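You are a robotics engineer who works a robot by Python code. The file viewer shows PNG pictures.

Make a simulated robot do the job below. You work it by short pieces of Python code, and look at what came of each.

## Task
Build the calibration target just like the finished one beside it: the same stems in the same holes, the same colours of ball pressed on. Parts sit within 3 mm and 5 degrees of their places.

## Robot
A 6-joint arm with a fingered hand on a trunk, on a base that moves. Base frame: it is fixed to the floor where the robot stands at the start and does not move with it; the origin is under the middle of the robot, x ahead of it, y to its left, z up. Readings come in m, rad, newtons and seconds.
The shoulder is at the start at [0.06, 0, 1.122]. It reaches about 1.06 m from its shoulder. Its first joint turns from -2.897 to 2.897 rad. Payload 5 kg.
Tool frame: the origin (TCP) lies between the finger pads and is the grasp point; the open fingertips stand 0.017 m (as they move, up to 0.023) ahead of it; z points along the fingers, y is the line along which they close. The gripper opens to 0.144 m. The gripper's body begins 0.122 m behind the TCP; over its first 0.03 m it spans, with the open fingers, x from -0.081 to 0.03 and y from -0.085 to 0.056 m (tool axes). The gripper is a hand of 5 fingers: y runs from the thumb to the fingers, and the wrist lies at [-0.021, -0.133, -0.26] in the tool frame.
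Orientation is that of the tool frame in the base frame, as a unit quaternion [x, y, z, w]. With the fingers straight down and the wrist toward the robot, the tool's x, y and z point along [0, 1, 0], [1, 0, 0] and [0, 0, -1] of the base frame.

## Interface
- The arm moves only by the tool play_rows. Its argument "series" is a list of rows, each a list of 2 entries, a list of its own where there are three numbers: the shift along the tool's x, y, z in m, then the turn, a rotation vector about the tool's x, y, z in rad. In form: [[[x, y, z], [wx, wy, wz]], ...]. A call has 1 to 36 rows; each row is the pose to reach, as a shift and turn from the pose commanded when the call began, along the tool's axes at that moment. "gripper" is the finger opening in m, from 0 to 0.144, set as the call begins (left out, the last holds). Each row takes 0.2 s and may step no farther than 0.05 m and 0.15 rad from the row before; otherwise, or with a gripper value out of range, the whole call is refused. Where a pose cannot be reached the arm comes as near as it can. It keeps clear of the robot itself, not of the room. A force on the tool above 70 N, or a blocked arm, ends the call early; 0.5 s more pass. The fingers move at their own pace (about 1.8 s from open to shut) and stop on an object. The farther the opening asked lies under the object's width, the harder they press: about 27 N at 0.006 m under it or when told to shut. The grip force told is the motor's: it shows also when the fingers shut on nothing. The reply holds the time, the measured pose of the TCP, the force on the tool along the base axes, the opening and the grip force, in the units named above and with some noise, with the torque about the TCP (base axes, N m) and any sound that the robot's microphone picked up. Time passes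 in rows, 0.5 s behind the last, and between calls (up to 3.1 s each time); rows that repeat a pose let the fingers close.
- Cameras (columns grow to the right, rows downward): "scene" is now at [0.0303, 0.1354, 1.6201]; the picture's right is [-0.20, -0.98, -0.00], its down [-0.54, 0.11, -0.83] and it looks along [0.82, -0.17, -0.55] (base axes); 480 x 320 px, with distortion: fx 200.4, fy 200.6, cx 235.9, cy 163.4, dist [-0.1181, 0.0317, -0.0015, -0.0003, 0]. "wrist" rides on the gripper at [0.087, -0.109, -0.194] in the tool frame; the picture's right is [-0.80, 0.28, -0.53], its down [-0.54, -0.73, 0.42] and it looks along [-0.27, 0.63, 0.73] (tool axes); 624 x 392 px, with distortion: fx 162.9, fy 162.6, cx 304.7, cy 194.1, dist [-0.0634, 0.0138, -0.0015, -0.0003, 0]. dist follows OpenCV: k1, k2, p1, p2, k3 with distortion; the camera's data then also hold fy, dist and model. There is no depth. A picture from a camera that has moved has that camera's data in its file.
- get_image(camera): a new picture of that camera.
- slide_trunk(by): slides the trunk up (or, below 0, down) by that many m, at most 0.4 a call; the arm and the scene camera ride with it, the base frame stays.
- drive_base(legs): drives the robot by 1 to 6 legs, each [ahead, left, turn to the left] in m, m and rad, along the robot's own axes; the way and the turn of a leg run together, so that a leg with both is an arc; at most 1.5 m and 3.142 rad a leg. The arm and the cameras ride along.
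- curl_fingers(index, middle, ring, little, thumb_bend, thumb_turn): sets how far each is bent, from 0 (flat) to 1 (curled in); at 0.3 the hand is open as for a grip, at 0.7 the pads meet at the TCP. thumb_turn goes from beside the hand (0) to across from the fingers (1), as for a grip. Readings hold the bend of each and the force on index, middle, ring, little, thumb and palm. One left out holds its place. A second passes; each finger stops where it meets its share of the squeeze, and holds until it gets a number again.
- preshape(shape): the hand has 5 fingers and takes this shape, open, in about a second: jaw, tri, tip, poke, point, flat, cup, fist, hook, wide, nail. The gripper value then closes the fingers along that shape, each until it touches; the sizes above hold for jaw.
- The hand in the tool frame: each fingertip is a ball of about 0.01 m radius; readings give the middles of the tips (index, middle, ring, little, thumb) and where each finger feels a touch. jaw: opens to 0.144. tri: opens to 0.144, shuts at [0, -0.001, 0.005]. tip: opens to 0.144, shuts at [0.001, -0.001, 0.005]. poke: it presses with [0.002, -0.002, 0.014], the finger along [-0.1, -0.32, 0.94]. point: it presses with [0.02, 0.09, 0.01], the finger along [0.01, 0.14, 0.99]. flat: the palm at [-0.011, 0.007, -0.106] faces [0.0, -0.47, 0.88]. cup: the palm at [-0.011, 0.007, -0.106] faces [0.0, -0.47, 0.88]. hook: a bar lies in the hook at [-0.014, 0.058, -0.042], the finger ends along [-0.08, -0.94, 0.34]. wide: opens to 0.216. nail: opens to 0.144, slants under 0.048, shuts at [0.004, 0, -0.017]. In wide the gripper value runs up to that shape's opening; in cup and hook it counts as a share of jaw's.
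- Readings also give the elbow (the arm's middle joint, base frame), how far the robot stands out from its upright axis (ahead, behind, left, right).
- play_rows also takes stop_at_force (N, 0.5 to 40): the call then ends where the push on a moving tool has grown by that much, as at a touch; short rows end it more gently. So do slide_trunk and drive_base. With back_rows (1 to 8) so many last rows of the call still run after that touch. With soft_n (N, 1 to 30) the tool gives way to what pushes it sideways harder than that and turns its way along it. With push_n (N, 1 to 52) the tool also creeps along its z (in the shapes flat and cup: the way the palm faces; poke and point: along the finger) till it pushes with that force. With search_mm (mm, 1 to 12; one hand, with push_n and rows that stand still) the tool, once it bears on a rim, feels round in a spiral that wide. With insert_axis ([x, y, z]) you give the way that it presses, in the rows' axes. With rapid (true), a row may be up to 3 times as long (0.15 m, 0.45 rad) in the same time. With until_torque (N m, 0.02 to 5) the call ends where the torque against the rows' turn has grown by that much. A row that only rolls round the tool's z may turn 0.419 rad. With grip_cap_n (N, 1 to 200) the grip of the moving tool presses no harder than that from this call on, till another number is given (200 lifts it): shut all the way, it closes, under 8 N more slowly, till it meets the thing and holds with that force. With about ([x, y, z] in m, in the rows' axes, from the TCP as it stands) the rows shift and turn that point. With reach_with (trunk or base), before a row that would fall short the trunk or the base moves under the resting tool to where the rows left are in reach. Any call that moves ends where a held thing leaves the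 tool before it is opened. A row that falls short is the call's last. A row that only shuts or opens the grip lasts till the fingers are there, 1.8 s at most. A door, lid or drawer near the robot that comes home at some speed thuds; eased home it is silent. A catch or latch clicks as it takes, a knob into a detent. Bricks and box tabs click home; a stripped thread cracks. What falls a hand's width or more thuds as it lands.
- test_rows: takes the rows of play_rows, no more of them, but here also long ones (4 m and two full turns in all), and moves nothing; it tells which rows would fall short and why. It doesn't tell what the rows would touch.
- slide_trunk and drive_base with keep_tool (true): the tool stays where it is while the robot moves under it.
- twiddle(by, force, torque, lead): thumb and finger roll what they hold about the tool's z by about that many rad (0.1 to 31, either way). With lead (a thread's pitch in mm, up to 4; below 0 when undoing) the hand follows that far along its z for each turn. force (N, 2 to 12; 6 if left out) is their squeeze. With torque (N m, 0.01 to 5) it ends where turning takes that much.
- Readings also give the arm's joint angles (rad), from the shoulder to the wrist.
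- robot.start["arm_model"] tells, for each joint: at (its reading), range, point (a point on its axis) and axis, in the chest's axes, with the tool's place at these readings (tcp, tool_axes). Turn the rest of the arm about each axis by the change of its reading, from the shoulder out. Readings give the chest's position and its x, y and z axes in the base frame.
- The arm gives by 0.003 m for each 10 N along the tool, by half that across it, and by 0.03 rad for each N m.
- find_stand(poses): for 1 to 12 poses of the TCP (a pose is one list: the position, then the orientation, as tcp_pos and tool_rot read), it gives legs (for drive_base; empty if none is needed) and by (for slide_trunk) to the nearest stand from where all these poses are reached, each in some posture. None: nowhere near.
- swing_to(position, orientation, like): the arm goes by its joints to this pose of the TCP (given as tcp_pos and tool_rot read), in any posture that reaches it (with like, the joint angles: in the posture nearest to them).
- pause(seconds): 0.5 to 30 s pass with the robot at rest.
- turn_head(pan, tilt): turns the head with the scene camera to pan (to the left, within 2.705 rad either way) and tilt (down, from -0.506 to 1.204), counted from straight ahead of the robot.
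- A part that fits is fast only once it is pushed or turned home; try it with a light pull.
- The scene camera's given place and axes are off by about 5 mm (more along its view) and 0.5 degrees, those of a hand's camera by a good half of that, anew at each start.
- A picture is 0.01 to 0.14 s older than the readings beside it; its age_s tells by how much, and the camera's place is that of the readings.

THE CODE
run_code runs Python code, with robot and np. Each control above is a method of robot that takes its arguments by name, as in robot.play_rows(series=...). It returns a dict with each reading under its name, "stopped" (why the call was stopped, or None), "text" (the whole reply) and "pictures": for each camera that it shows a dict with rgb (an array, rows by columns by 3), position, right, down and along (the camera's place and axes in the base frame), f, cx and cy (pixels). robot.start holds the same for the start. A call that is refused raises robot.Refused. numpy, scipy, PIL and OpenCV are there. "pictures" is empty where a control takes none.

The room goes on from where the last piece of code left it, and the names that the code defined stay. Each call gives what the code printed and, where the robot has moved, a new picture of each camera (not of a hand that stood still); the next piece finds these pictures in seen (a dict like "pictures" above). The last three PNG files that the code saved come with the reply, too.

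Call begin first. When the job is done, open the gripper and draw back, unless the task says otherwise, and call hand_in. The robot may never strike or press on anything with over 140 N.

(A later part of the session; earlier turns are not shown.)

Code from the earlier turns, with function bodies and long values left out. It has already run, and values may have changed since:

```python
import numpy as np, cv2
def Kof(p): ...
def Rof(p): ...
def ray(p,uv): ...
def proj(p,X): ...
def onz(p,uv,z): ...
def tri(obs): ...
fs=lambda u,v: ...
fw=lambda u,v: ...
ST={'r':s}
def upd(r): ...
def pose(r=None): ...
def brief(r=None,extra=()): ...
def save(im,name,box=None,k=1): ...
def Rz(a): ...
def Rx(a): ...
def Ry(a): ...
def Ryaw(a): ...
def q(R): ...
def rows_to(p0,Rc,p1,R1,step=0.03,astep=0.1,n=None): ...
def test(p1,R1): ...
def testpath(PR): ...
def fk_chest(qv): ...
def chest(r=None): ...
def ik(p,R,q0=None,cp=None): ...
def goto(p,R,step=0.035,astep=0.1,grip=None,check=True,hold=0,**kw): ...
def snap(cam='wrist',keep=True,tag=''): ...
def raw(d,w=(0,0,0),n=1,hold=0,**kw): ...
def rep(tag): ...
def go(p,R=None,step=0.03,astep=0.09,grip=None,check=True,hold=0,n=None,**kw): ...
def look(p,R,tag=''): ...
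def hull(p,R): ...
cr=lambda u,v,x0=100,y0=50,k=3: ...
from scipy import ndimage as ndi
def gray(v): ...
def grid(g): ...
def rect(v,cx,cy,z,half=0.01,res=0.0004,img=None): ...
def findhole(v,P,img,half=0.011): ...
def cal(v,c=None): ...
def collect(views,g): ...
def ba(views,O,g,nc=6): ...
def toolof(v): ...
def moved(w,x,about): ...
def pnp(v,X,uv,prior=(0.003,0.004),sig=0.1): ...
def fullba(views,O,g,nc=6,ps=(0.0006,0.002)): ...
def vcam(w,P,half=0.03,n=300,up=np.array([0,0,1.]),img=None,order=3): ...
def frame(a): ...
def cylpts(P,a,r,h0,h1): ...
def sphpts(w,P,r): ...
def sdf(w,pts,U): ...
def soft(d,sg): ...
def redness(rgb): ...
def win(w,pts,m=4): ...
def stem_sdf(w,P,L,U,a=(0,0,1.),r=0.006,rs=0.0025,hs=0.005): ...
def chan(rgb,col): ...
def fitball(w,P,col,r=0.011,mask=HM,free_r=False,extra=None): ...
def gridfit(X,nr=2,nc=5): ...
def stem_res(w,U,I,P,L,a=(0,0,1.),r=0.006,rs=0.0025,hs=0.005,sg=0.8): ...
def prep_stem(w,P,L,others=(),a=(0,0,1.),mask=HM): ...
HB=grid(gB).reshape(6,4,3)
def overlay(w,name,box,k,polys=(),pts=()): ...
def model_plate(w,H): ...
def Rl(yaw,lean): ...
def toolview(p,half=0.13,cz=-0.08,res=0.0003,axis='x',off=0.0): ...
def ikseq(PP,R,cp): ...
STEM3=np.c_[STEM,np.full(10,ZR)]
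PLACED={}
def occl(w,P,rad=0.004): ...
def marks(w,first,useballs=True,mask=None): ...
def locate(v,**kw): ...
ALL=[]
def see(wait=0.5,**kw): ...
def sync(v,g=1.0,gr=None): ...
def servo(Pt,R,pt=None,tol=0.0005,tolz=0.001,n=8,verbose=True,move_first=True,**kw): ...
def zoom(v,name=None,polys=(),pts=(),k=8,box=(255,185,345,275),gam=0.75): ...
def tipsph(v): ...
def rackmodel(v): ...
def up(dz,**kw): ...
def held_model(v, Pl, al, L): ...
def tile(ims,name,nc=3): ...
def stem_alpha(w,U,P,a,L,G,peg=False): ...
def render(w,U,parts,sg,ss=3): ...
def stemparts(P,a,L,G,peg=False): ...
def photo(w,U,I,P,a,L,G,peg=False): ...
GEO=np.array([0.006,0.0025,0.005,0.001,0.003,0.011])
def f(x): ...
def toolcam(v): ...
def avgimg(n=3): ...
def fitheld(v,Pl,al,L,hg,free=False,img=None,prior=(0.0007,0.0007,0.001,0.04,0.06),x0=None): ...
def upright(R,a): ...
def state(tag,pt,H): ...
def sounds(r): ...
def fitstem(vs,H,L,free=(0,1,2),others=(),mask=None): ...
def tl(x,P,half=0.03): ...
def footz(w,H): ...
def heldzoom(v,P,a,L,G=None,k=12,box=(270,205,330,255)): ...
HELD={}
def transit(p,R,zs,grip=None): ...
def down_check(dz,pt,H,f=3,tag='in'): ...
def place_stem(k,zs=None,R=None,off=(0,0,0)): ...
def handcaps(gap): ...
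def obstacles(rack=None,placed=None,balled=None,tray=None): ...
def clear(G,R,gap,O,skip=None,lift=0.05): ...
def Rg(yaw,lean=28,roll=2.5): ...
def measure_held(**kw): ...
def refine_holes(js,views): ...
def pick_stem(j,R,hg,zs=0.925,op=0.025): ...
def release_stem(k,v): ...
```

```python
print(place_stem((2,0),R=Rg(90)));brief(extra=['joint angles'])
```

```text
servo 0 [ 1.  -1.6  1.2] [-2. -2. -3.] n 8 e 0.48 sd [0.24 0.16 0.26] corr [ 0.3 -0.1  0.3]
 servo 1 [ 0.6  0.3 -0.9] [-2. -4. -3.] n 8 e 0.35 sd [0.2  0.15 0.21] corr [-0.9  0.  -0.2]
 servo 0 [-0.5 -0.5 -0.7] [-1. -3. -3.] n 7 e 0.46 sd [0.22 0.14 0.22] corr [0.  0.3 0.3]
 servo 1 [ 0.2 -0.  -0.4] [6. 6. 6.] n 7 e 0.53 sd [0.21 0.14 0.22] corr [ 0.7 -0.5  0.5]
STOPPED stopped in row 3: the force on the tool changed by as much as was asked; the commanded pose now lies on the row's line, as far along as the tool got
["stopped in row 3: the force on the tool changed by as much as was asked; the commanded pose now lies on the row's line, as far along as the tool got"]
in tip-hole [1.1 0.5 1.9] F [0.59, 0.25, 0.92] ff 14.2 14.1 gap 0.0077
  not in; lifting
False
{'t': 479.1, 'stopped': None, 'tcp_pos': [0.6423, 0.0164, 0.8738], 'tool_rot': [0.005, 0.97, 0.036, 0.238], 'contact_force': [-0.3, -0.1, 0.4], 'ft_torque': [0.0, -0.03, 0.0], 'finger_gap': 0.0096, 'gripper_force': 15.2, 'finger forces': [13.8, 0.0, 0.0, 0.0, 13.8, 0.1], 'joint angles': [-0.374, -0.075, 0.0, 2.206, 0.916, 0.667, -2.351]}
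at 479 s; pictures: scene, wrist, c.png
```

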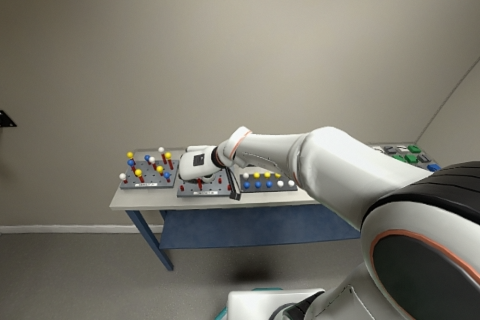

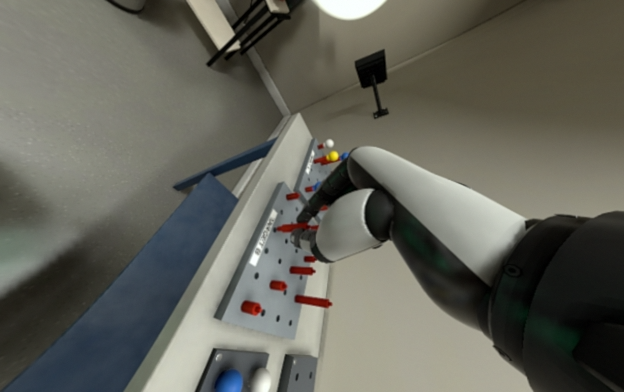

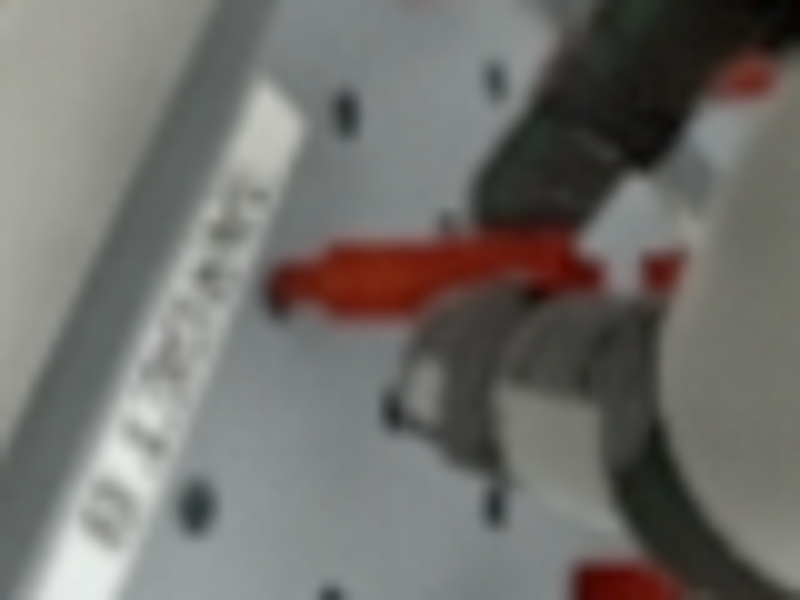

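```python
def findhole(v,P,img,half=0.011):
    P=np.array(P,float);P0=P.copy()
    for it in range(4):
        I,X,Y=rect(v,P[0],P[1],P[2],min(half,0.007) if it==0 else 0.009,img=img)
        if np.isnan(I).any(): return None
        rr=np.hypot(X,Y)
        if it==0:
            G_=ndi.gaussian_filter(I,4);i=np.unravel_index(G_.argmin(),G_.shape);P[:2]+=X[i],Y[i];continue
        ring=I[(rr>0.0068)&(rr<0.009)];bg=np.median(ring)
        if bg<55: return None
        w=np.clip((bg-I)/bg-0.1,0,0.3)*(rr<0.007)
        if w.max()<0.12: return None
        P[:2]+=(w*X).sum()/w.sum(),(w*Y).sum()/w.sum()
    if np.percentile(ring,3)<0.72*bg or np.percentile(ring,70)>1.2*bg: return None
    Rr,_,_=rect(v,P[0],P[1],P[2],0.008,res=0.001,img=redness(v['rgb']))
    if Rr.max()>25: return None
    return proj(v,P)[0]
v=see();X,U,S_=v['marks'];print(v['n'],v['e'],v['sd']*1000,((v['P']+v['R']@HELD['tip']-HB[2,0])*1000).round(1));print((proj(v['w'],X)-U).round(2).tolist())
P,a,x=fitheld(v,HELD['P'],HELD['a'],0.04,0.032,img=avgimg(3))
zoom(v,'a.png',stemparts(v['P']+v['R']@HELD['P'],v['R']@HELD['a'],0.04,GEO,True),X,box=(200,150,360,392),k=5);
```

```text
9 0.744388232065063 [0.1568 0.092  0.1757] [-0.7  0.   9.6]
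[[0.13, 0.2], [-0.04, 0.09], [-0.09, 0.01], [0.06, -0.06], [0.0, -0.07], [0.01, -0.06], [-0.06, -0.3], [0.01, 0.0], [-0.01, 0.1]]
  held: shift [ 0.2  -0.17  3.84] tilt deg [9.4 4.9] thumb [-1.22] rms 9.9 sd [0.58 0.45 0.67] [1.4 1. ]
at 480 s; pictures: scene, wrist, a.png
```

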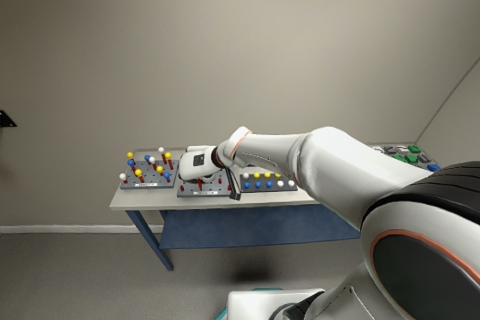

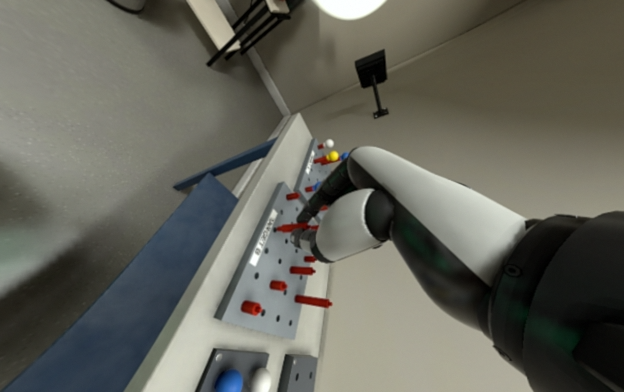

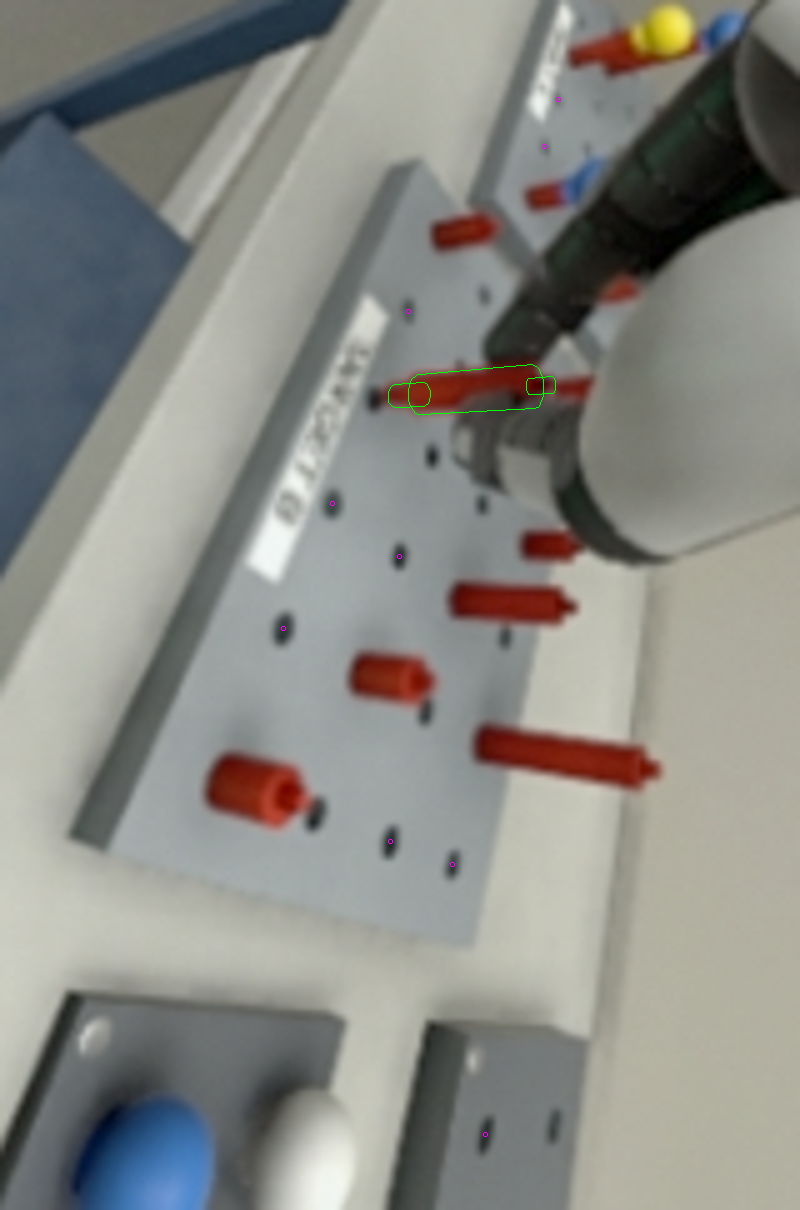

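```python
def place_stem(k,zs=None,R=None,off=(0,0,0),approach=True):
    h=HELD;H=HB[k];L=h['L'];Rp=upright(h['R'] if R is None else R,h['a']);tip=h['P']-h['a']*0.010;h['Rp']=Rp;h['tip']=tip
    if approach:
        top=max(list(PLACED.values())+[0])+0.006
        zs=(H+[0,0,top+0.012]-Rp@tip)[2] if zs is None else zs
        transit(H-Rp@tip,Rp,zs)
    v=servo(H+[0,0,0.010],Rp,pt=tip,step=0.012,tol=0.0008,tolz=0.002,stop_at_force=4)
    v=servo(H+[0,0,0.0022]+off,Rp,pt=tip,tol=0.0005,tolz=0.0008,n=10,stop_at_force=4)
    e=v['P']+v['R']@tip-H
    v,e,F=down_check(-e[2]-0.004,tip,H)
    if not(e[2]<-0.002 and F[2]<2):
        print('  not in; lifting');zoom(v,'c.png',box=(250,200,330,260),k=10);up(0.008,step=0.003);v=see();sync(v,0.7,0.2);return False
    for i in range(8):
        v,e,F=down_check(-max(0.0015,min(0.004,e[2]+0.010)),tip,H,f=6)
        if F[2]>3.0: break
    return release_stem(k,v)
print(place_stem((2,0),R=Rg(90),approach=False))
```

```text
servo 0 [ 0.2 -1.   1. ] [-4. -1. -2.] n 8 e 0.38 sd [0.14 0.09 0.16] corr [ 1.2 -0.6  0.7]
 servo 1 [ 0.3 -0.3 -0.3] [-4. -2. -2.] n 8 e 0.66 sd [0.17 0.11 0.19] corr [-1.2  0.5  0.3]
 servo 0 [-0.9 -0.8 -0.3] [-3. -2. -2.] n 9 e 0.59 sd [0.16 0.09 0.17] corr [-1.2  0.9  0.2]
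 servo 1 [ 0.4  0.3 -0.6] [ 5. -0.  6.] n 9 e 0.63 sd [0.14 0.09 0.15] corr [0.2 0.4 0.4]
STOPPED stopped in row 3: the force on the tool changed by as much as was asked; the commanded pose now lies on the row's line, as far along as the tool got
["stopped in row 3: the force on the tool changed by as much as was asked; the commanded pose now lies on the row's line, as far along as the tool got"]
in tip-hole [0.9 0.2 1.6] F [-0.02, 0.17, 0.78] ff 13.8 13.9 gap 0.0099
  not in; lifting
False
at 487 s; pictures: scene, wrist, c.png
```

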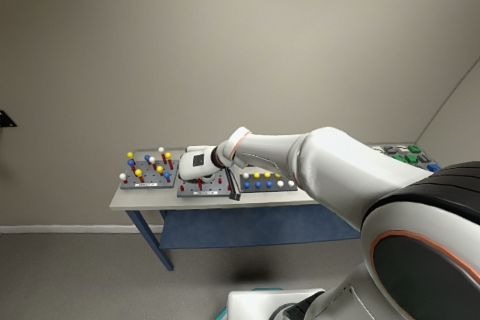

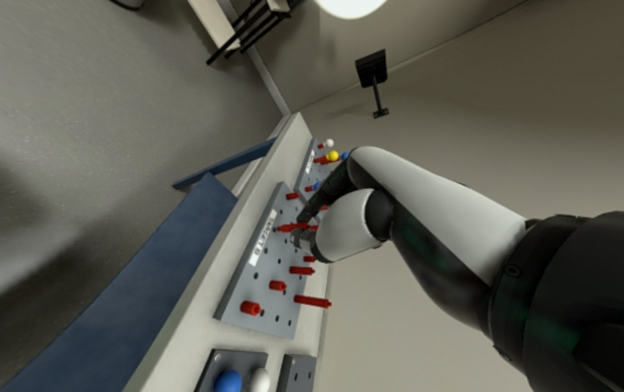

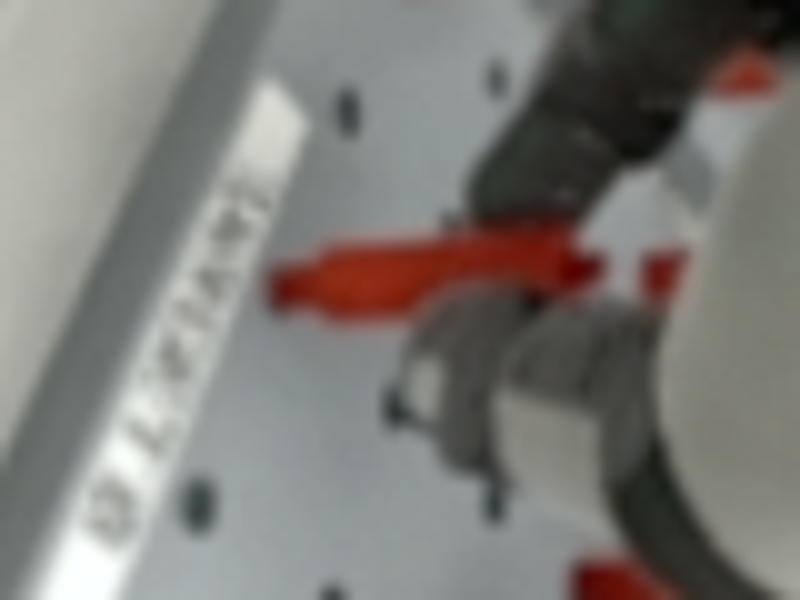

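```python
h=HELD;H=HB[2,0];tip=h['tip'];Rp=h['Rp']
print(upd(robot.pause(seconds=2))['mean force'])
v=servo(H+[0.012,0.0,0.005],Rp,pt=tip,tol=0.002,tolz=0.001,stop_at_force=4)
for i in range(10):
    up(-0.001,step=0.001,stop_at_force=5);v=see(wait=1.0);F=ST['r']['mean force'];print(((v['P']+v['R']@tip-H)*1000).round(1),F,v['n'],(v['sd']*1000).round(2))
    if F[2]>2: break
vt=v
up(0.008,step=0.003);v=see()
tile([heldzoom(vt,h['P'],h['a'],0.04,box=(250,200,330,260),k=10),heldzoom(v,h['P'],h['a'],0.04,box=(250,200,330,260),k=10)],'a.png',2)
```

```text
[-0.1, 0.06, -0.22]
 servo 0 [-0.2  0.3  0.3] [ 3. -1. -4.] n 11 e 0.5 sd [0.13 0.08 0.14] corr [-0.1 -1.   0.1]
[11.3 -0.2  4.7] [0.05, 0.27, -0.22] 11 [0.12 0.08 0.13]
[12.1 -0.7  4. ] [0.21, 0.2, -0.04] 11 [0.13 0.08 0.14]
[11.5 -0.9  3.1] [0.04, 0.43, -0.24] 10 [0.11 0.08 0.12]
[11.7 -0.6  1.8] [-0.46, 0.1, -0.37] 10 [0.12 0.09 0.13]
[11.5 -0.9  1.5] [0.06, 0.41, 2.09] 11 [0.11 0.08 0.12]
at 501 s; pictures: scene, wrist, a.png
```

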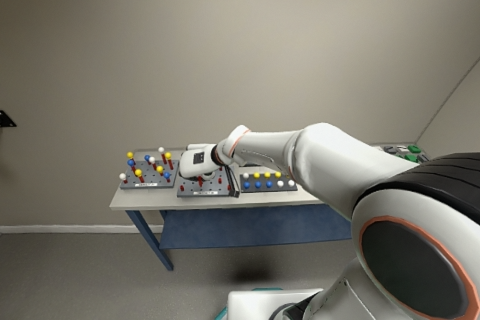

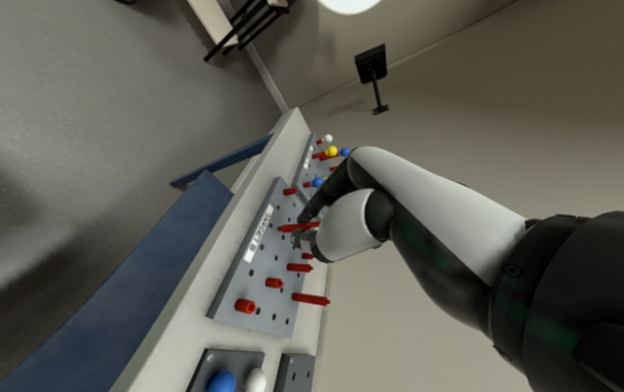

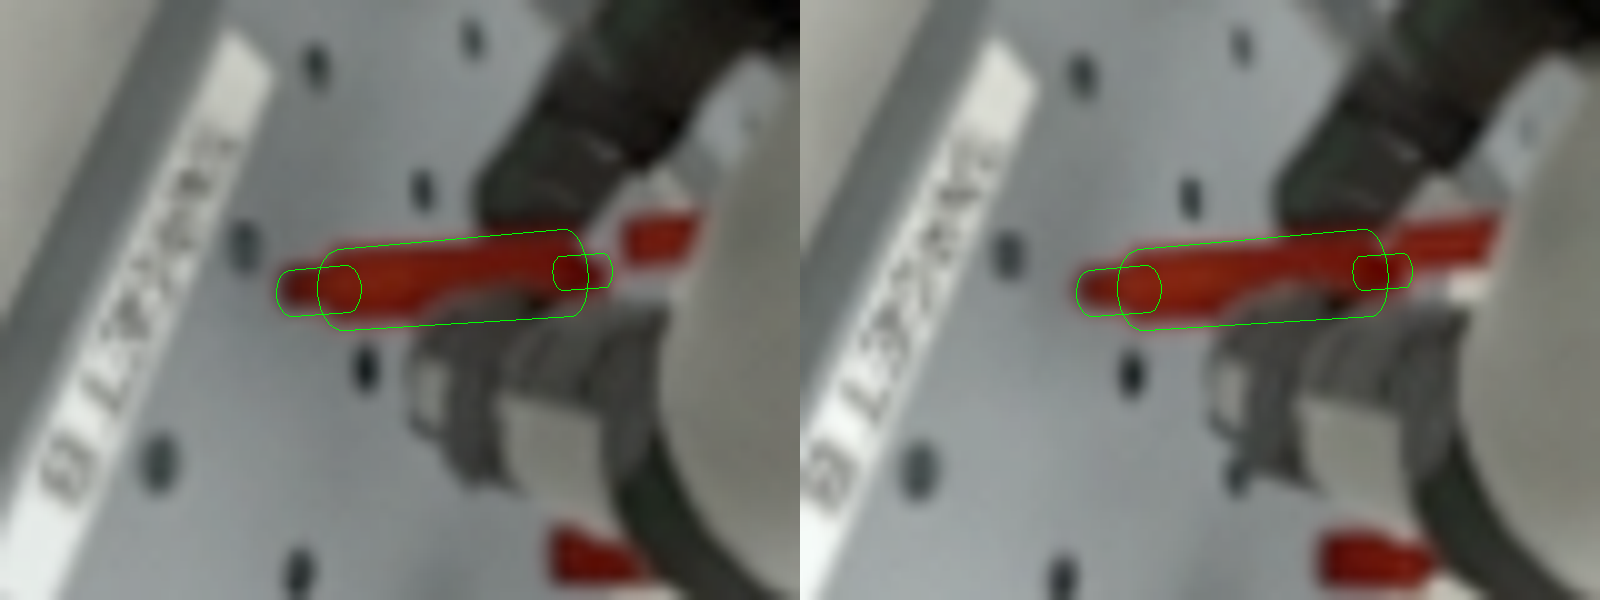

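```python
print(place_stem((2,0),R=Rg(90),approach=False,off=np.array([-0.0008,-0.0003,0.001])))
```

```text
servo 0 [-0.2  0.2 -0.5] [ 3. -0. -3.] n 8 e 0.49 sd [0.17 0.11 0.19] corr [ 0.2  0.2 -0.8]
 servo 0 [-0.4  0.4  0.4] [ 3. -0. -3.] n 9 e 0.38 sd [0.15 0.09 0.16] corr [-1.2  0.3 -0. ]
 servo 6 [ 0.2 -0.1  0.1] [ 1.  2. -3.] n 9 e 0.58 sd [0.19 0.12 0.2 ] corr [ 0.1  0.5 -0.1]
in tip-hole [-0.  -0.8 -4.6] F [0.46, 0.51, -0.13] ff 13.3 12.8 gap 0.0089
in tip-hole [ 0.3 -0.9 -8.4] F [-0.24, 0.47, -0.01] ff 13.3 12.7 gap 0.0089
in tip-hole [ 0.8 -1.  -9.2] F [0.28, 0.63, -0.13] ff 13.3 12.7 gap 0.0089
in tip-hole [  0.9  -0.6 -10.1] F [0.05, 1.08, 2.77] ff 13.6 13.0 gap 0.0089
in tip-hole [  0.7  -0.3 -10.9] F [0.12, 0.71, 5.41] ff 14.4 13.5 gap 0.009
 placed (2, 0) dy,dz mm [ 0.1 -0.4] tilt -0.7 rms 4.2 foot -0.6
True
at 522 s; pictures: scene, wrist, a.png
```

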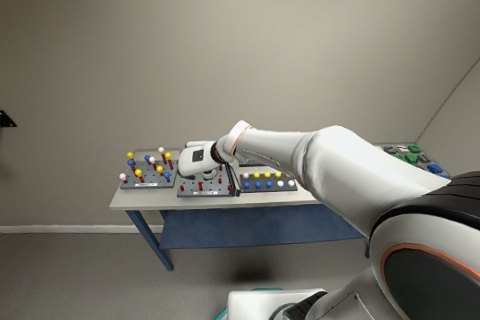

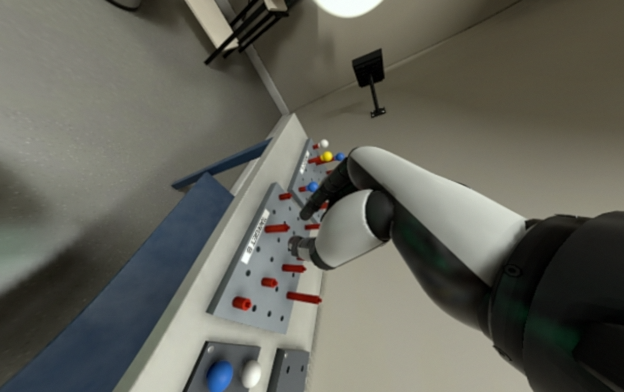

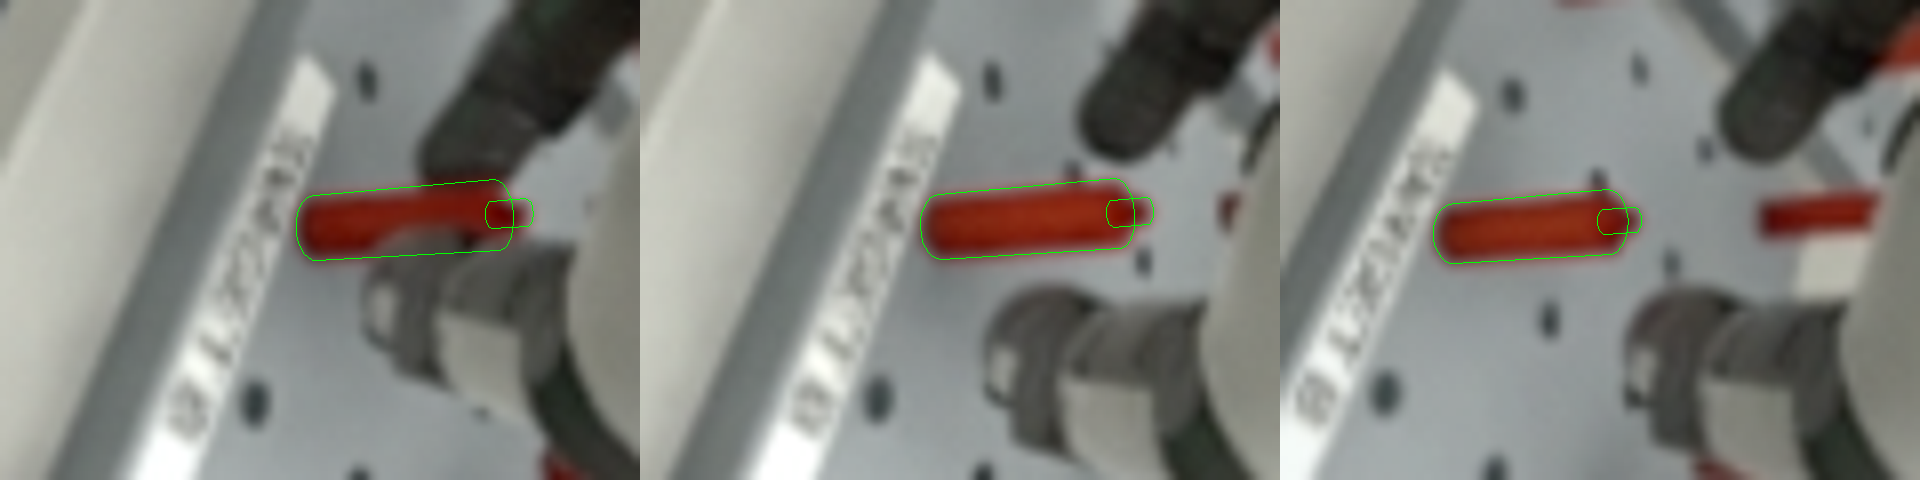

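```python
print(clear(STEM3[8]+[0,0,0.054],Rg(68),0.028,obstacles(),('R',8)))
pick_stem(8,Rg(68),0.054);measure_held()
```

```text
[(('R', 9), 6.5, 'thumb0'), ('wall', 13.7, 'little1')]
 servo 0 [ 0.7 -0.2  0.8] [-5.  1.  2.] n 19 e 0.42 sd [0.14 0.07 0.16] corr [-0.4  0.3  0.8]
 servo 0 [ 0.5 -0.9  1.5] [-5. -0.  1.] n 17 e 0.45 sd [0.1  0.07 0.14] corr [-1.3  0.5  1. ]
 servo 1 [-0.3  0.5 -0.8] [4. 1. 1.] n 17 e 0.42 sd [0.09 0.07 0.13] corr [ 0.4 -0.   0. ]
 finger forces before closing [0.0, 0.1, 0.0, 0.0, 0.1, 0.0]
 grip 0.0117 [12.2, 0.0, 0.1, 0.0, 12.2, 0.0] [[0.0005, 0.006, 0.0046], None, None, None, [-0.0008, -0.0068, 0.0035]] [-0.35, -0.19, 0.14]
  held: shift [0.44 0.3  0.43] tilt deg [-0.1  0.8] thumb [-0.31] rms 5.2 sd [0.58 0.42 0.49] [0.4 0.3]
0.0117 [12.0, 0.0, 0.0, 0.0, 11.8, 0.1] [[0.0001, 0.0055, 0.0055], None, None, None, [-0.0002, -0.007, 0.0038]]
at 544 s; pictures: scene, wrist, a.png, b.png
```

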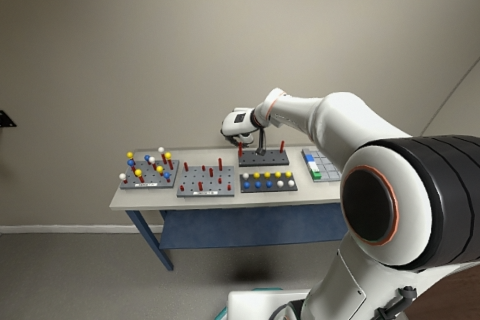

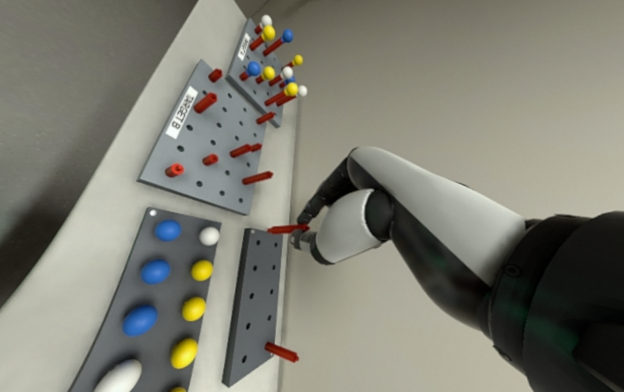

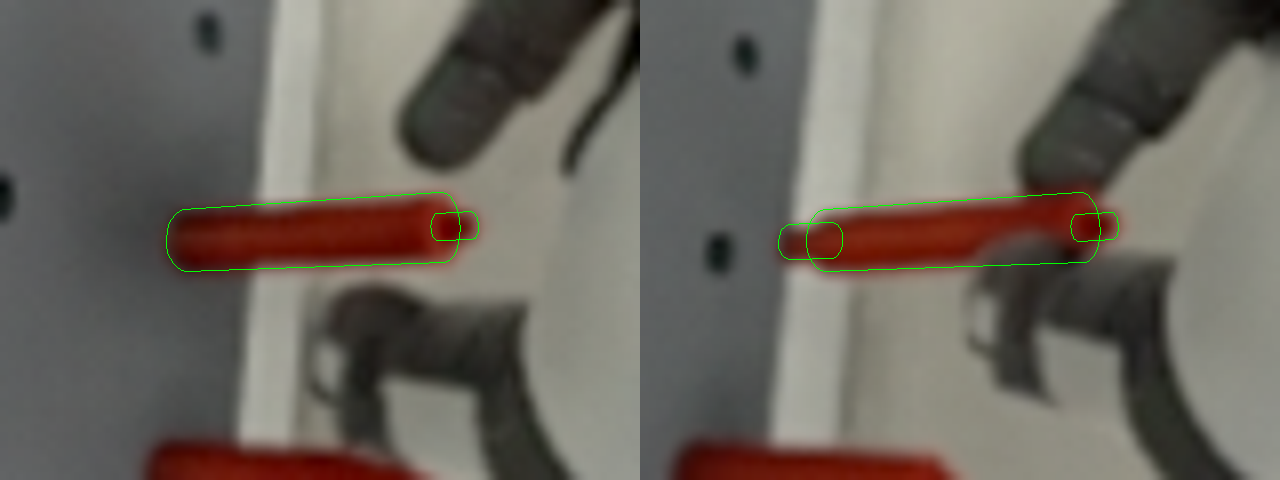

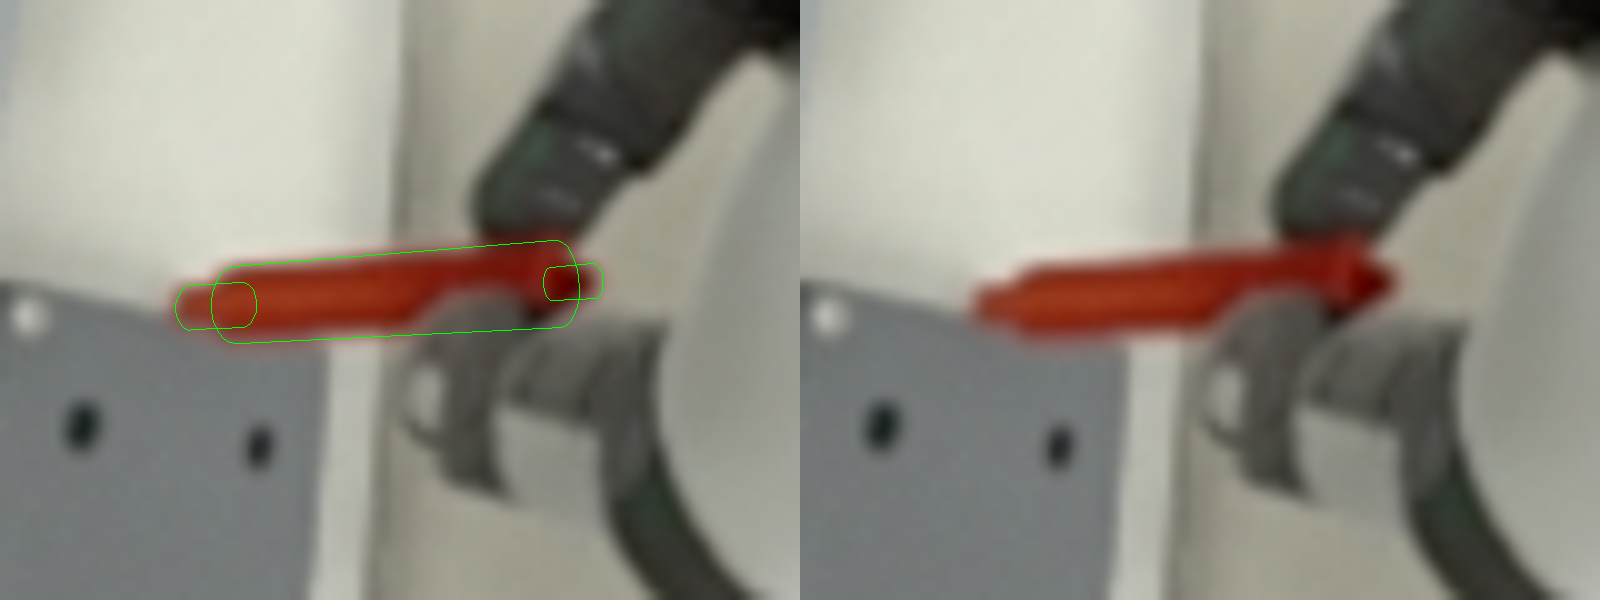

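```python
print(clear(HB[5,2]+[0,0,0.054],Rg(88),0.029,obstacles()))
print(place_stem((5,2),R=Rg(88),off=np.array([-0.0003,0,0.001])))
```

```text
[(('B', (4, 3)), 20.8, 'index0'), (('B', (3, 2)), 31.9, 'index0')]
 servo 0 [-0.4 -0.4 -1.7] [-0. -1. -3.] n 22 e 0.55 sd [0.09 0.08 0.08] corr [ 0.6 -0.3 -0.3]
 servo 0 [-0.   0.5 -0.2] [ 0. -1. -2.] n 22 e 0.61 sd [0.09 0.07 0.08] corr [-0.6 -0.5  0.6]
 servo 1 [-0.3  0.1 -0.1] [ 1. -1. -2.] n 23 e 0.64 sd [0.09 0.06 0.08] corr [-0.5 -0.6  0.5]
STOPPED stopped in row 3: the force on the tool changed by as much as was asked; the commanded pose now lies on the row's line, as far along as the tool got
["stopped in row 3: the force on the tool changed by as much as was asked; the commanded pose now lies on the row's line, as far along as the tool got"]
in tip-hole [-0.4 -0.8  1.6] F [-0.18, 0.26, 0.24] ff 12.0 11.9 gap 0.0117
  not in; lifting
False
at 554 s; pictures: scene, wrist, c.png
```

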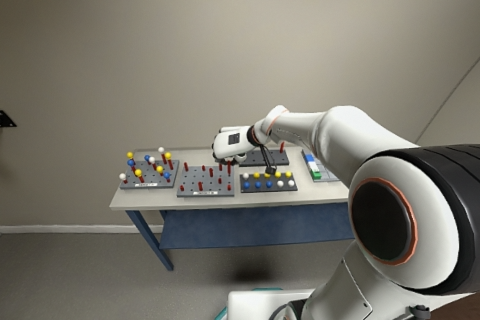

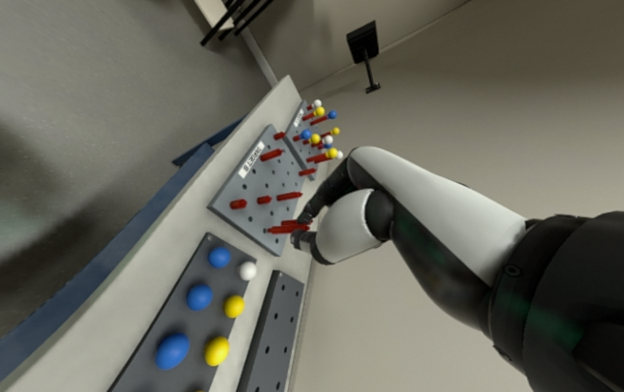

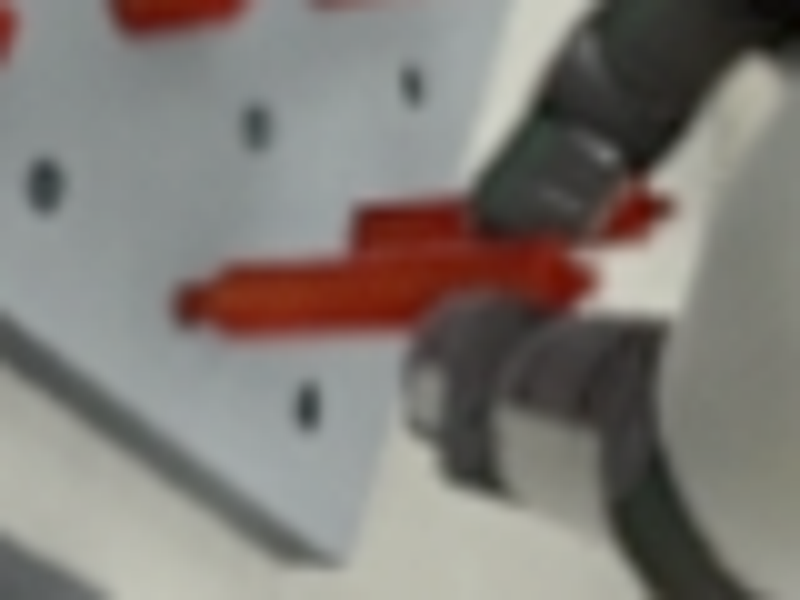

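```python
print(place_stem((5,2),R=Rg(88),off=np.array([0.0003,0.0003,0.001]),approach=False))
```

```text
servo 0 [ 1.1  0.4 -0.1] [ 0. -2. -2.] n 21 e 0.57 sd [0.1  0.08 0.08] corr [ 0.2  0.3 -0.5]
 servo 1 [0.7 0.1 0. ] [-1. -1.  6.] n 23 e 0.39 sd [0.1  0.07 0.08] corr [-1.1  0.3  1.2]
 servo 0 [0.9 0.4 0.6] [-0. -1.  6.] n 22 e 0.63 sd [0.09 0.08 0.08] corr [-0.1  0.7 -0.3]
 servo 6 [ 0.1  0.2 -0.2] [-1.  0. -2.] n 22 e 0.7 sd [0.09 0.07 0.08] corr [0.5 1.3 0.7]
STOPPED stopped in row 4: the force on the tool changed by as much as was asked; the commanded pose now lies on the row's line, as far along as the tool got
["stopped in row 4: the force on the tool changed by as much as was asked; the commanded pose now lies on the row's line, as far along as the tool got"]
in tip-hole [0.3 0.4 1.9] F [0.08, -0.27, 0.79] ff 12.5 12.2 gap 0.0099
  not in; lifting
False
at 567 s; pictures: scene, wrist, c.png
```

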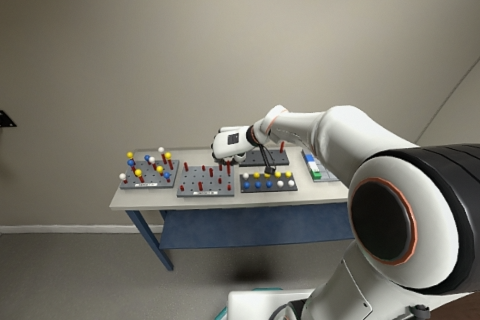

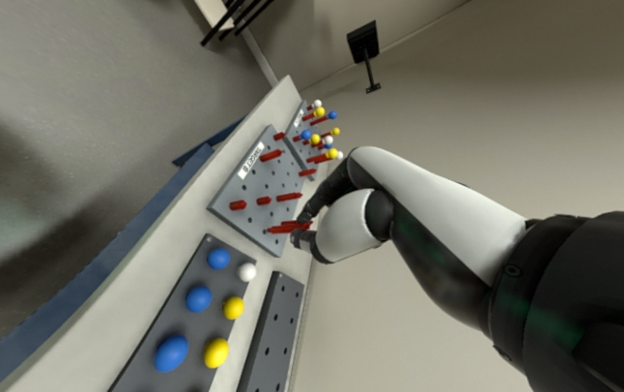

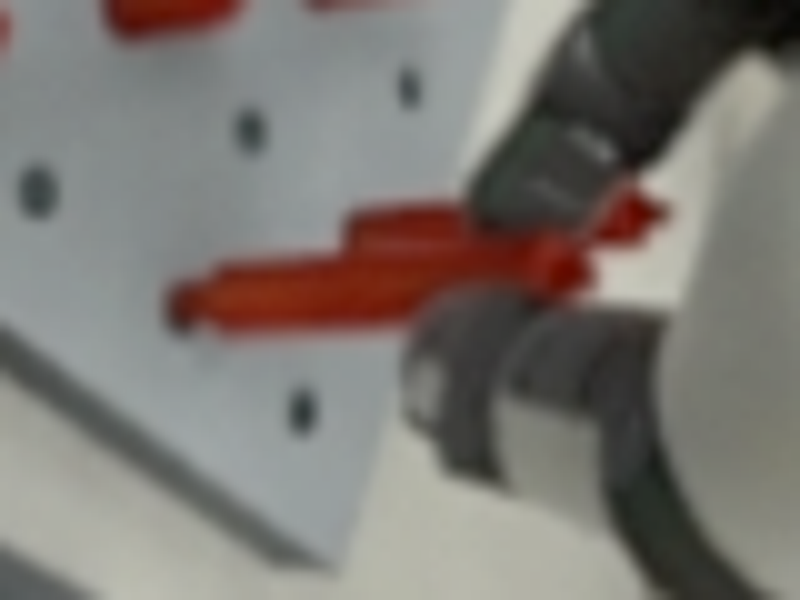

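```python
h=HELD;H=HB[5,2]
C_=[x for x in ALL[-30:] if abs((x['P']+x['R']@h['tip']-H)[2]-0.0017)<0.0004 and np.linalg.norm((x['P']+x['R']@h['tip']-H)[:2])<0.003]
print([((x['P']+x['R']@h['tip']-H)*1000).round(1) for x in C_])
ims=[]
for x in C_[-2:]+[ALL[-1]]:
    ims.append(zoom(x,None,[cylpts(H,(0,0,1),0.004,0,1e-5),cylpts(x['P']+x['R']@h['P'],x['R']@h['a'],0.0035,-0.0117,0)],box=(258,220,282,240),k=24))
for x in C_[-2:]+[ALL[-1]]:
    ims.append(zoom(x,None,box=(258,220,282,240),k=24))
tile(ims,'a.png',3)
```

```text
[array([-0.4, -0.8,  1.6]), array([0.3, 0.4, 1.9])]
at 567 s; pictures: a.png
```

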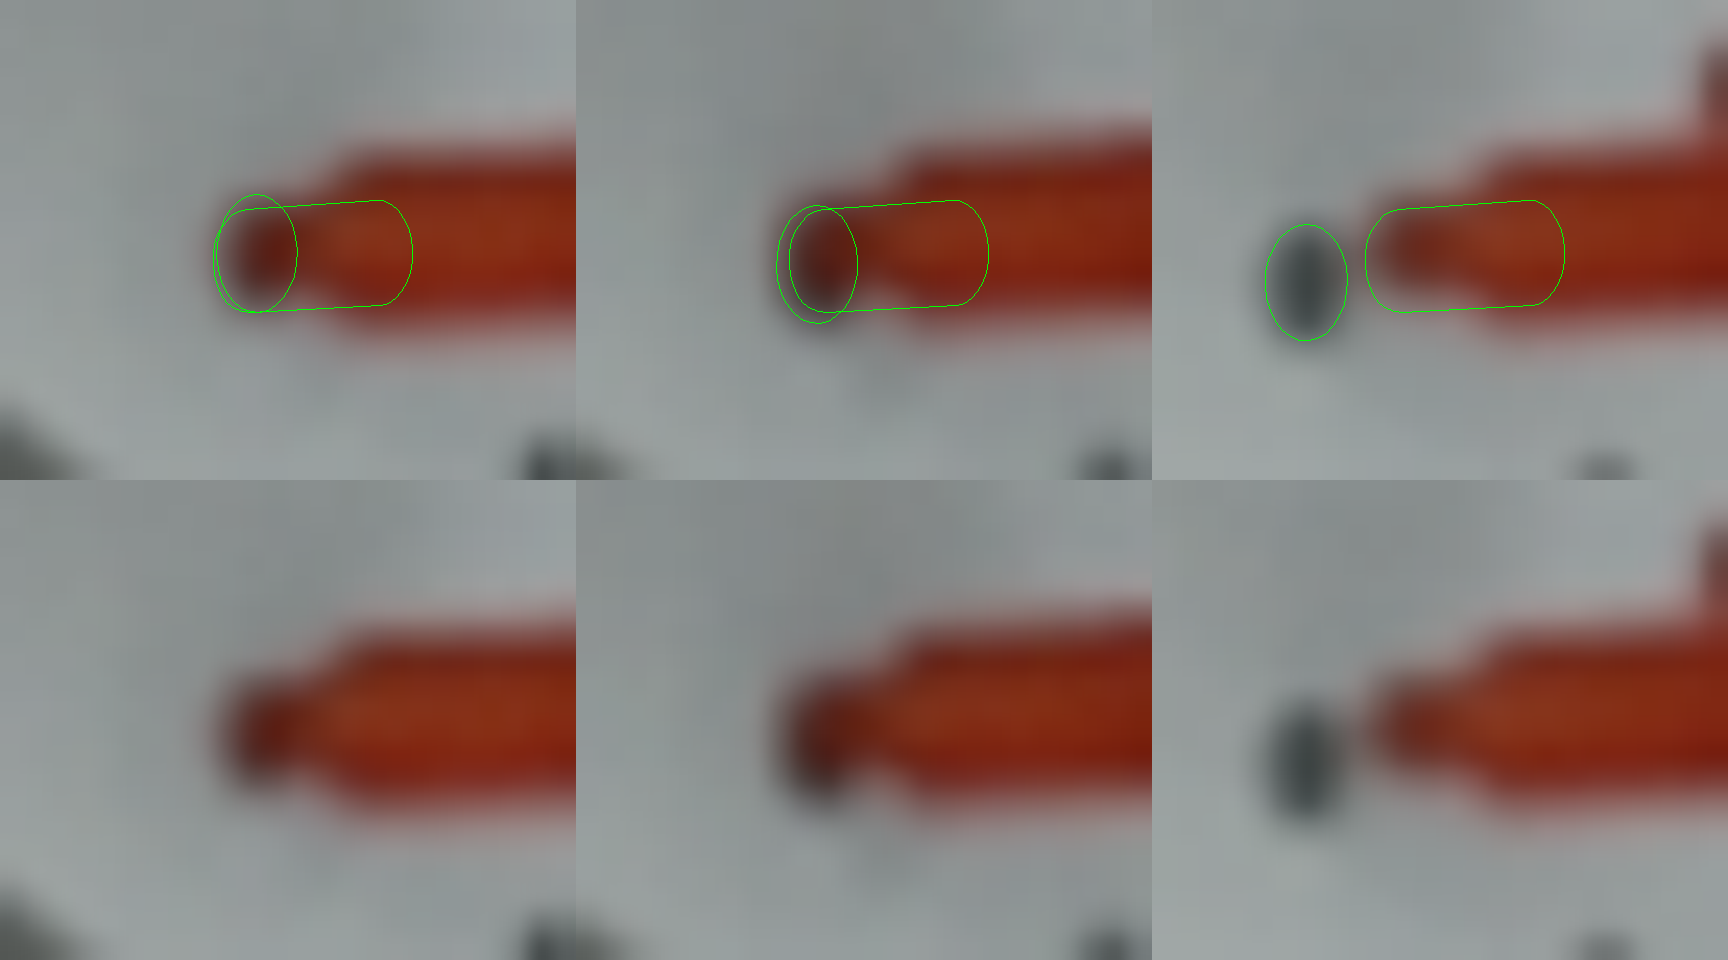

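```python
def try_in(k,off,f=5):
    h=HELD;H=HB[k];Rp=h['Rp'];tip=h['tip']
    v=servo(H+[0,0,0.003]+np.r_[off,0],Rp,pt=tip,tol=0.0004,tolz=0.0008,n=12,stop_at_force=4)
    e=v['P']+v['R']@tip-H
    for i in range(3):
        v,e,F=down_check(-0.002,tip,H,f=f)
        if e[2]<-0.001 or F[2]>f: break
    if e[2]>0.0 :
        print('  not in; lifting');zoom(v,'c.png',box=(250,200,330,260),k=10);up(0.008,step=0.003);v=see();sync(v,0.7,0.2);return False
    for i in range(8):
        v,e,F=down_check(-max(0.0015,min(0.004,e[2]+0.010)),tip,H,f=6)
        if F[2]>3.0: break
    return release_stem(k,v)
print(try_in((5,2),[0.0001,-0.0006]))
```

```text
servo 0 [ 0.2 -0.3 -0.8] [-2.  0. -3.] n 22 e 0.51 sd [0.09 0.07 0.08] corr [-0.5 -0.3  0.8]
 servo 3 [-0.2 -0.2  0.4] [4. 1. 4.] n 22 e 0.63 sd [0.09 0.07 0.08] corr [-0.8  0.6 -0.3]
in tip-hole [ 0.6 -0.2  1.5] F [-0.07, 0.12, -0.03] ff 12.4 12.3 gap 0.0099
in tip-hole [ 1.3 -0.6 -0.4] F [-0.38, 0.34, 0.11] ff 12.4 12.0 gap 0.0099
in tip-hole [ 0.8  0.3 -2.6] F [-0.01, -0.13, 0.05] ff 12.3 12.2 gap 0.0099
in tip-hole [ 1.1 -0.2 -5.7] F [0.23, 0.0, 0.15] ff 12.3 12.1 gap 0.0099
in tip-hole [ 0.9 -0.1 -9.8] F [-0.01, -0.08, 0.37] ff 12.3 12.2 gap 0.0099
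in tip-hole [  0.8   0.5 -10.1] F [-0.08, -0.2, 3.03] ff 12.2 12.7 gap 0.0099
 placed (5, 2) dy,dz mm [0.5 0.9] tilt 0.2 rms 4.2 foot 0.5
True
at 585 s; pictures: scene, wrist, a.png
```

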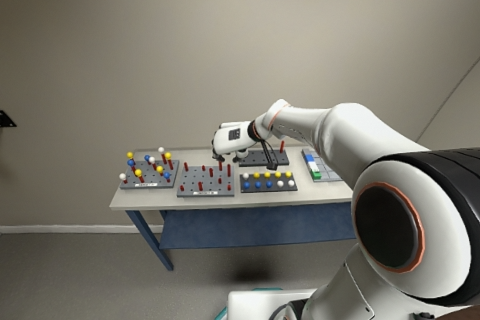

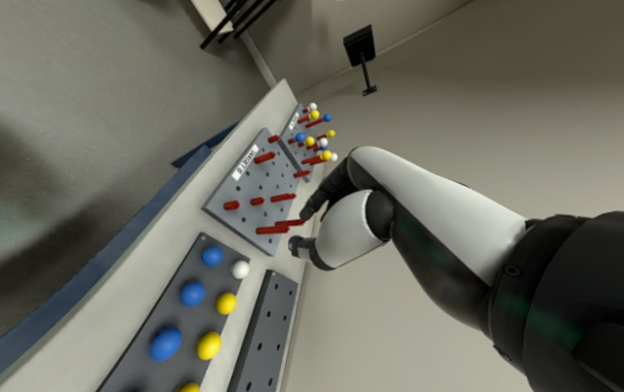

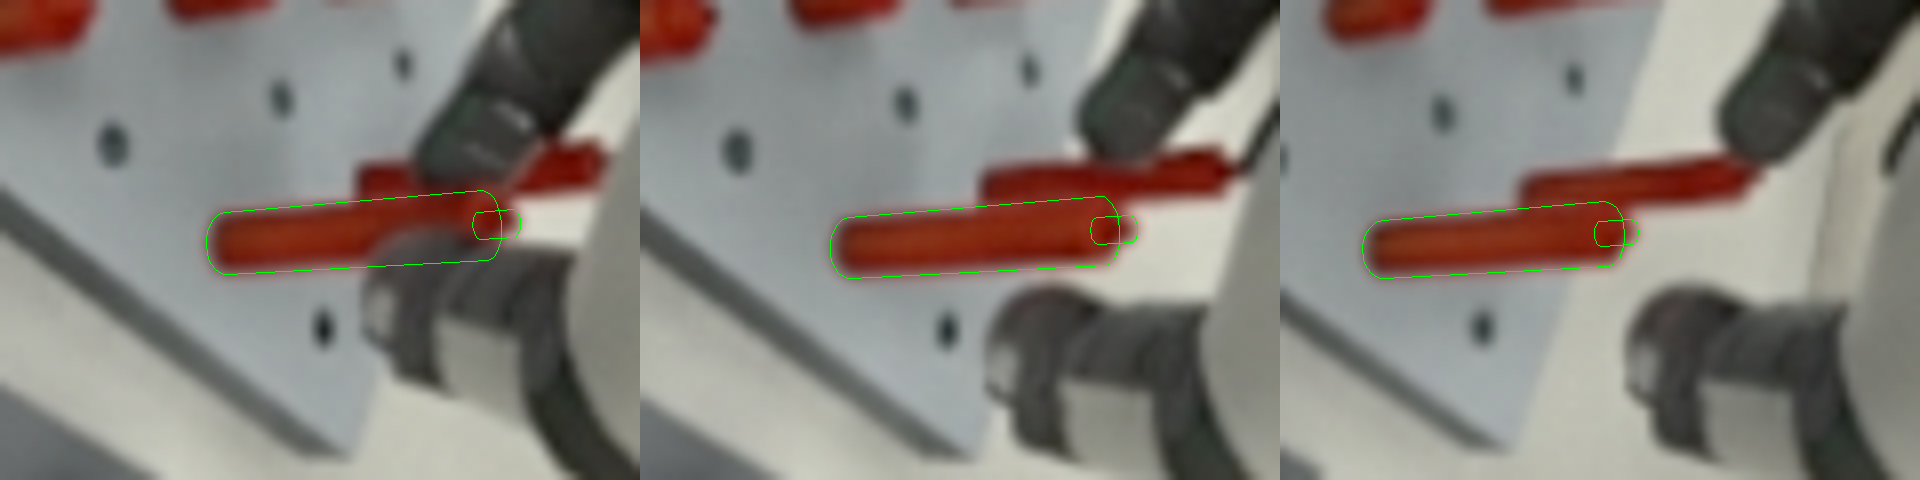

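```python
print(clear(STEM3[9]+[0,0,0.045],Rg(80),0.028,obstacles(),('R',9)), clear(HB[1,1]+[0,0,0.045],Rg(95),0.029,obstacles()))
pick_stem(9,Rg(80),0.047);measure_held()
```

```text
[('wall', 16.9, 'little1'), (('T', 9), 119.4, 'thumb1')] [(('B', (2, 0)), 19.4, 'thumb0'), (('B', (0, 0)), 27.5, 'index0')]
 servo 0 [-0.3  2.1 -0.1] [1. 3. 2.] n 16 e 0.36 sd [0.17 0.13 0.24] corr [-1.  -1.1  0.7]
 servo 1 [-0.4 -0.3  0.6] [1. 3. 2.] n 16 e 0.58 sd [0.17 0.13 0.24] corr [-1.9  0.4 -0. ]
 servo 0 [-0.1 -0.1  1. ] [ 1. -4.  2.] n 13 e 0.56 sd [0.13 0.15 0.2 ] corr [-1.8  0.1  0.6]
 finger forces before closing [0.0, 0.0, 0.0, 0.1, 0.0, 0.0]
 grip 0.0126 [12.6, 0.1, 0.1, 0.0, 12.5, 0.0] [[0.0008, 0.0054, 0.0043], None, None, None, [0.0016, -0.0061, 0.0045]] [0.13, 0.22, 0.27]
  held: shift [0.27 0.73 0.5 ] tilt deg [-0.4  0.1] thumb [-0.65] rms 5.7 sd [0.58 0.43 0.47] [0.5 0.4]
0.0116 [11.8, 0.0, 0.0, 0.0, 11.8, 0.1] [[0.0019, 0.0065, 0.006], None, None, None, [0.001, -0.0052, 0.0044]]
at 605 s; pictures: scene, wrist, a.png, b.png
```

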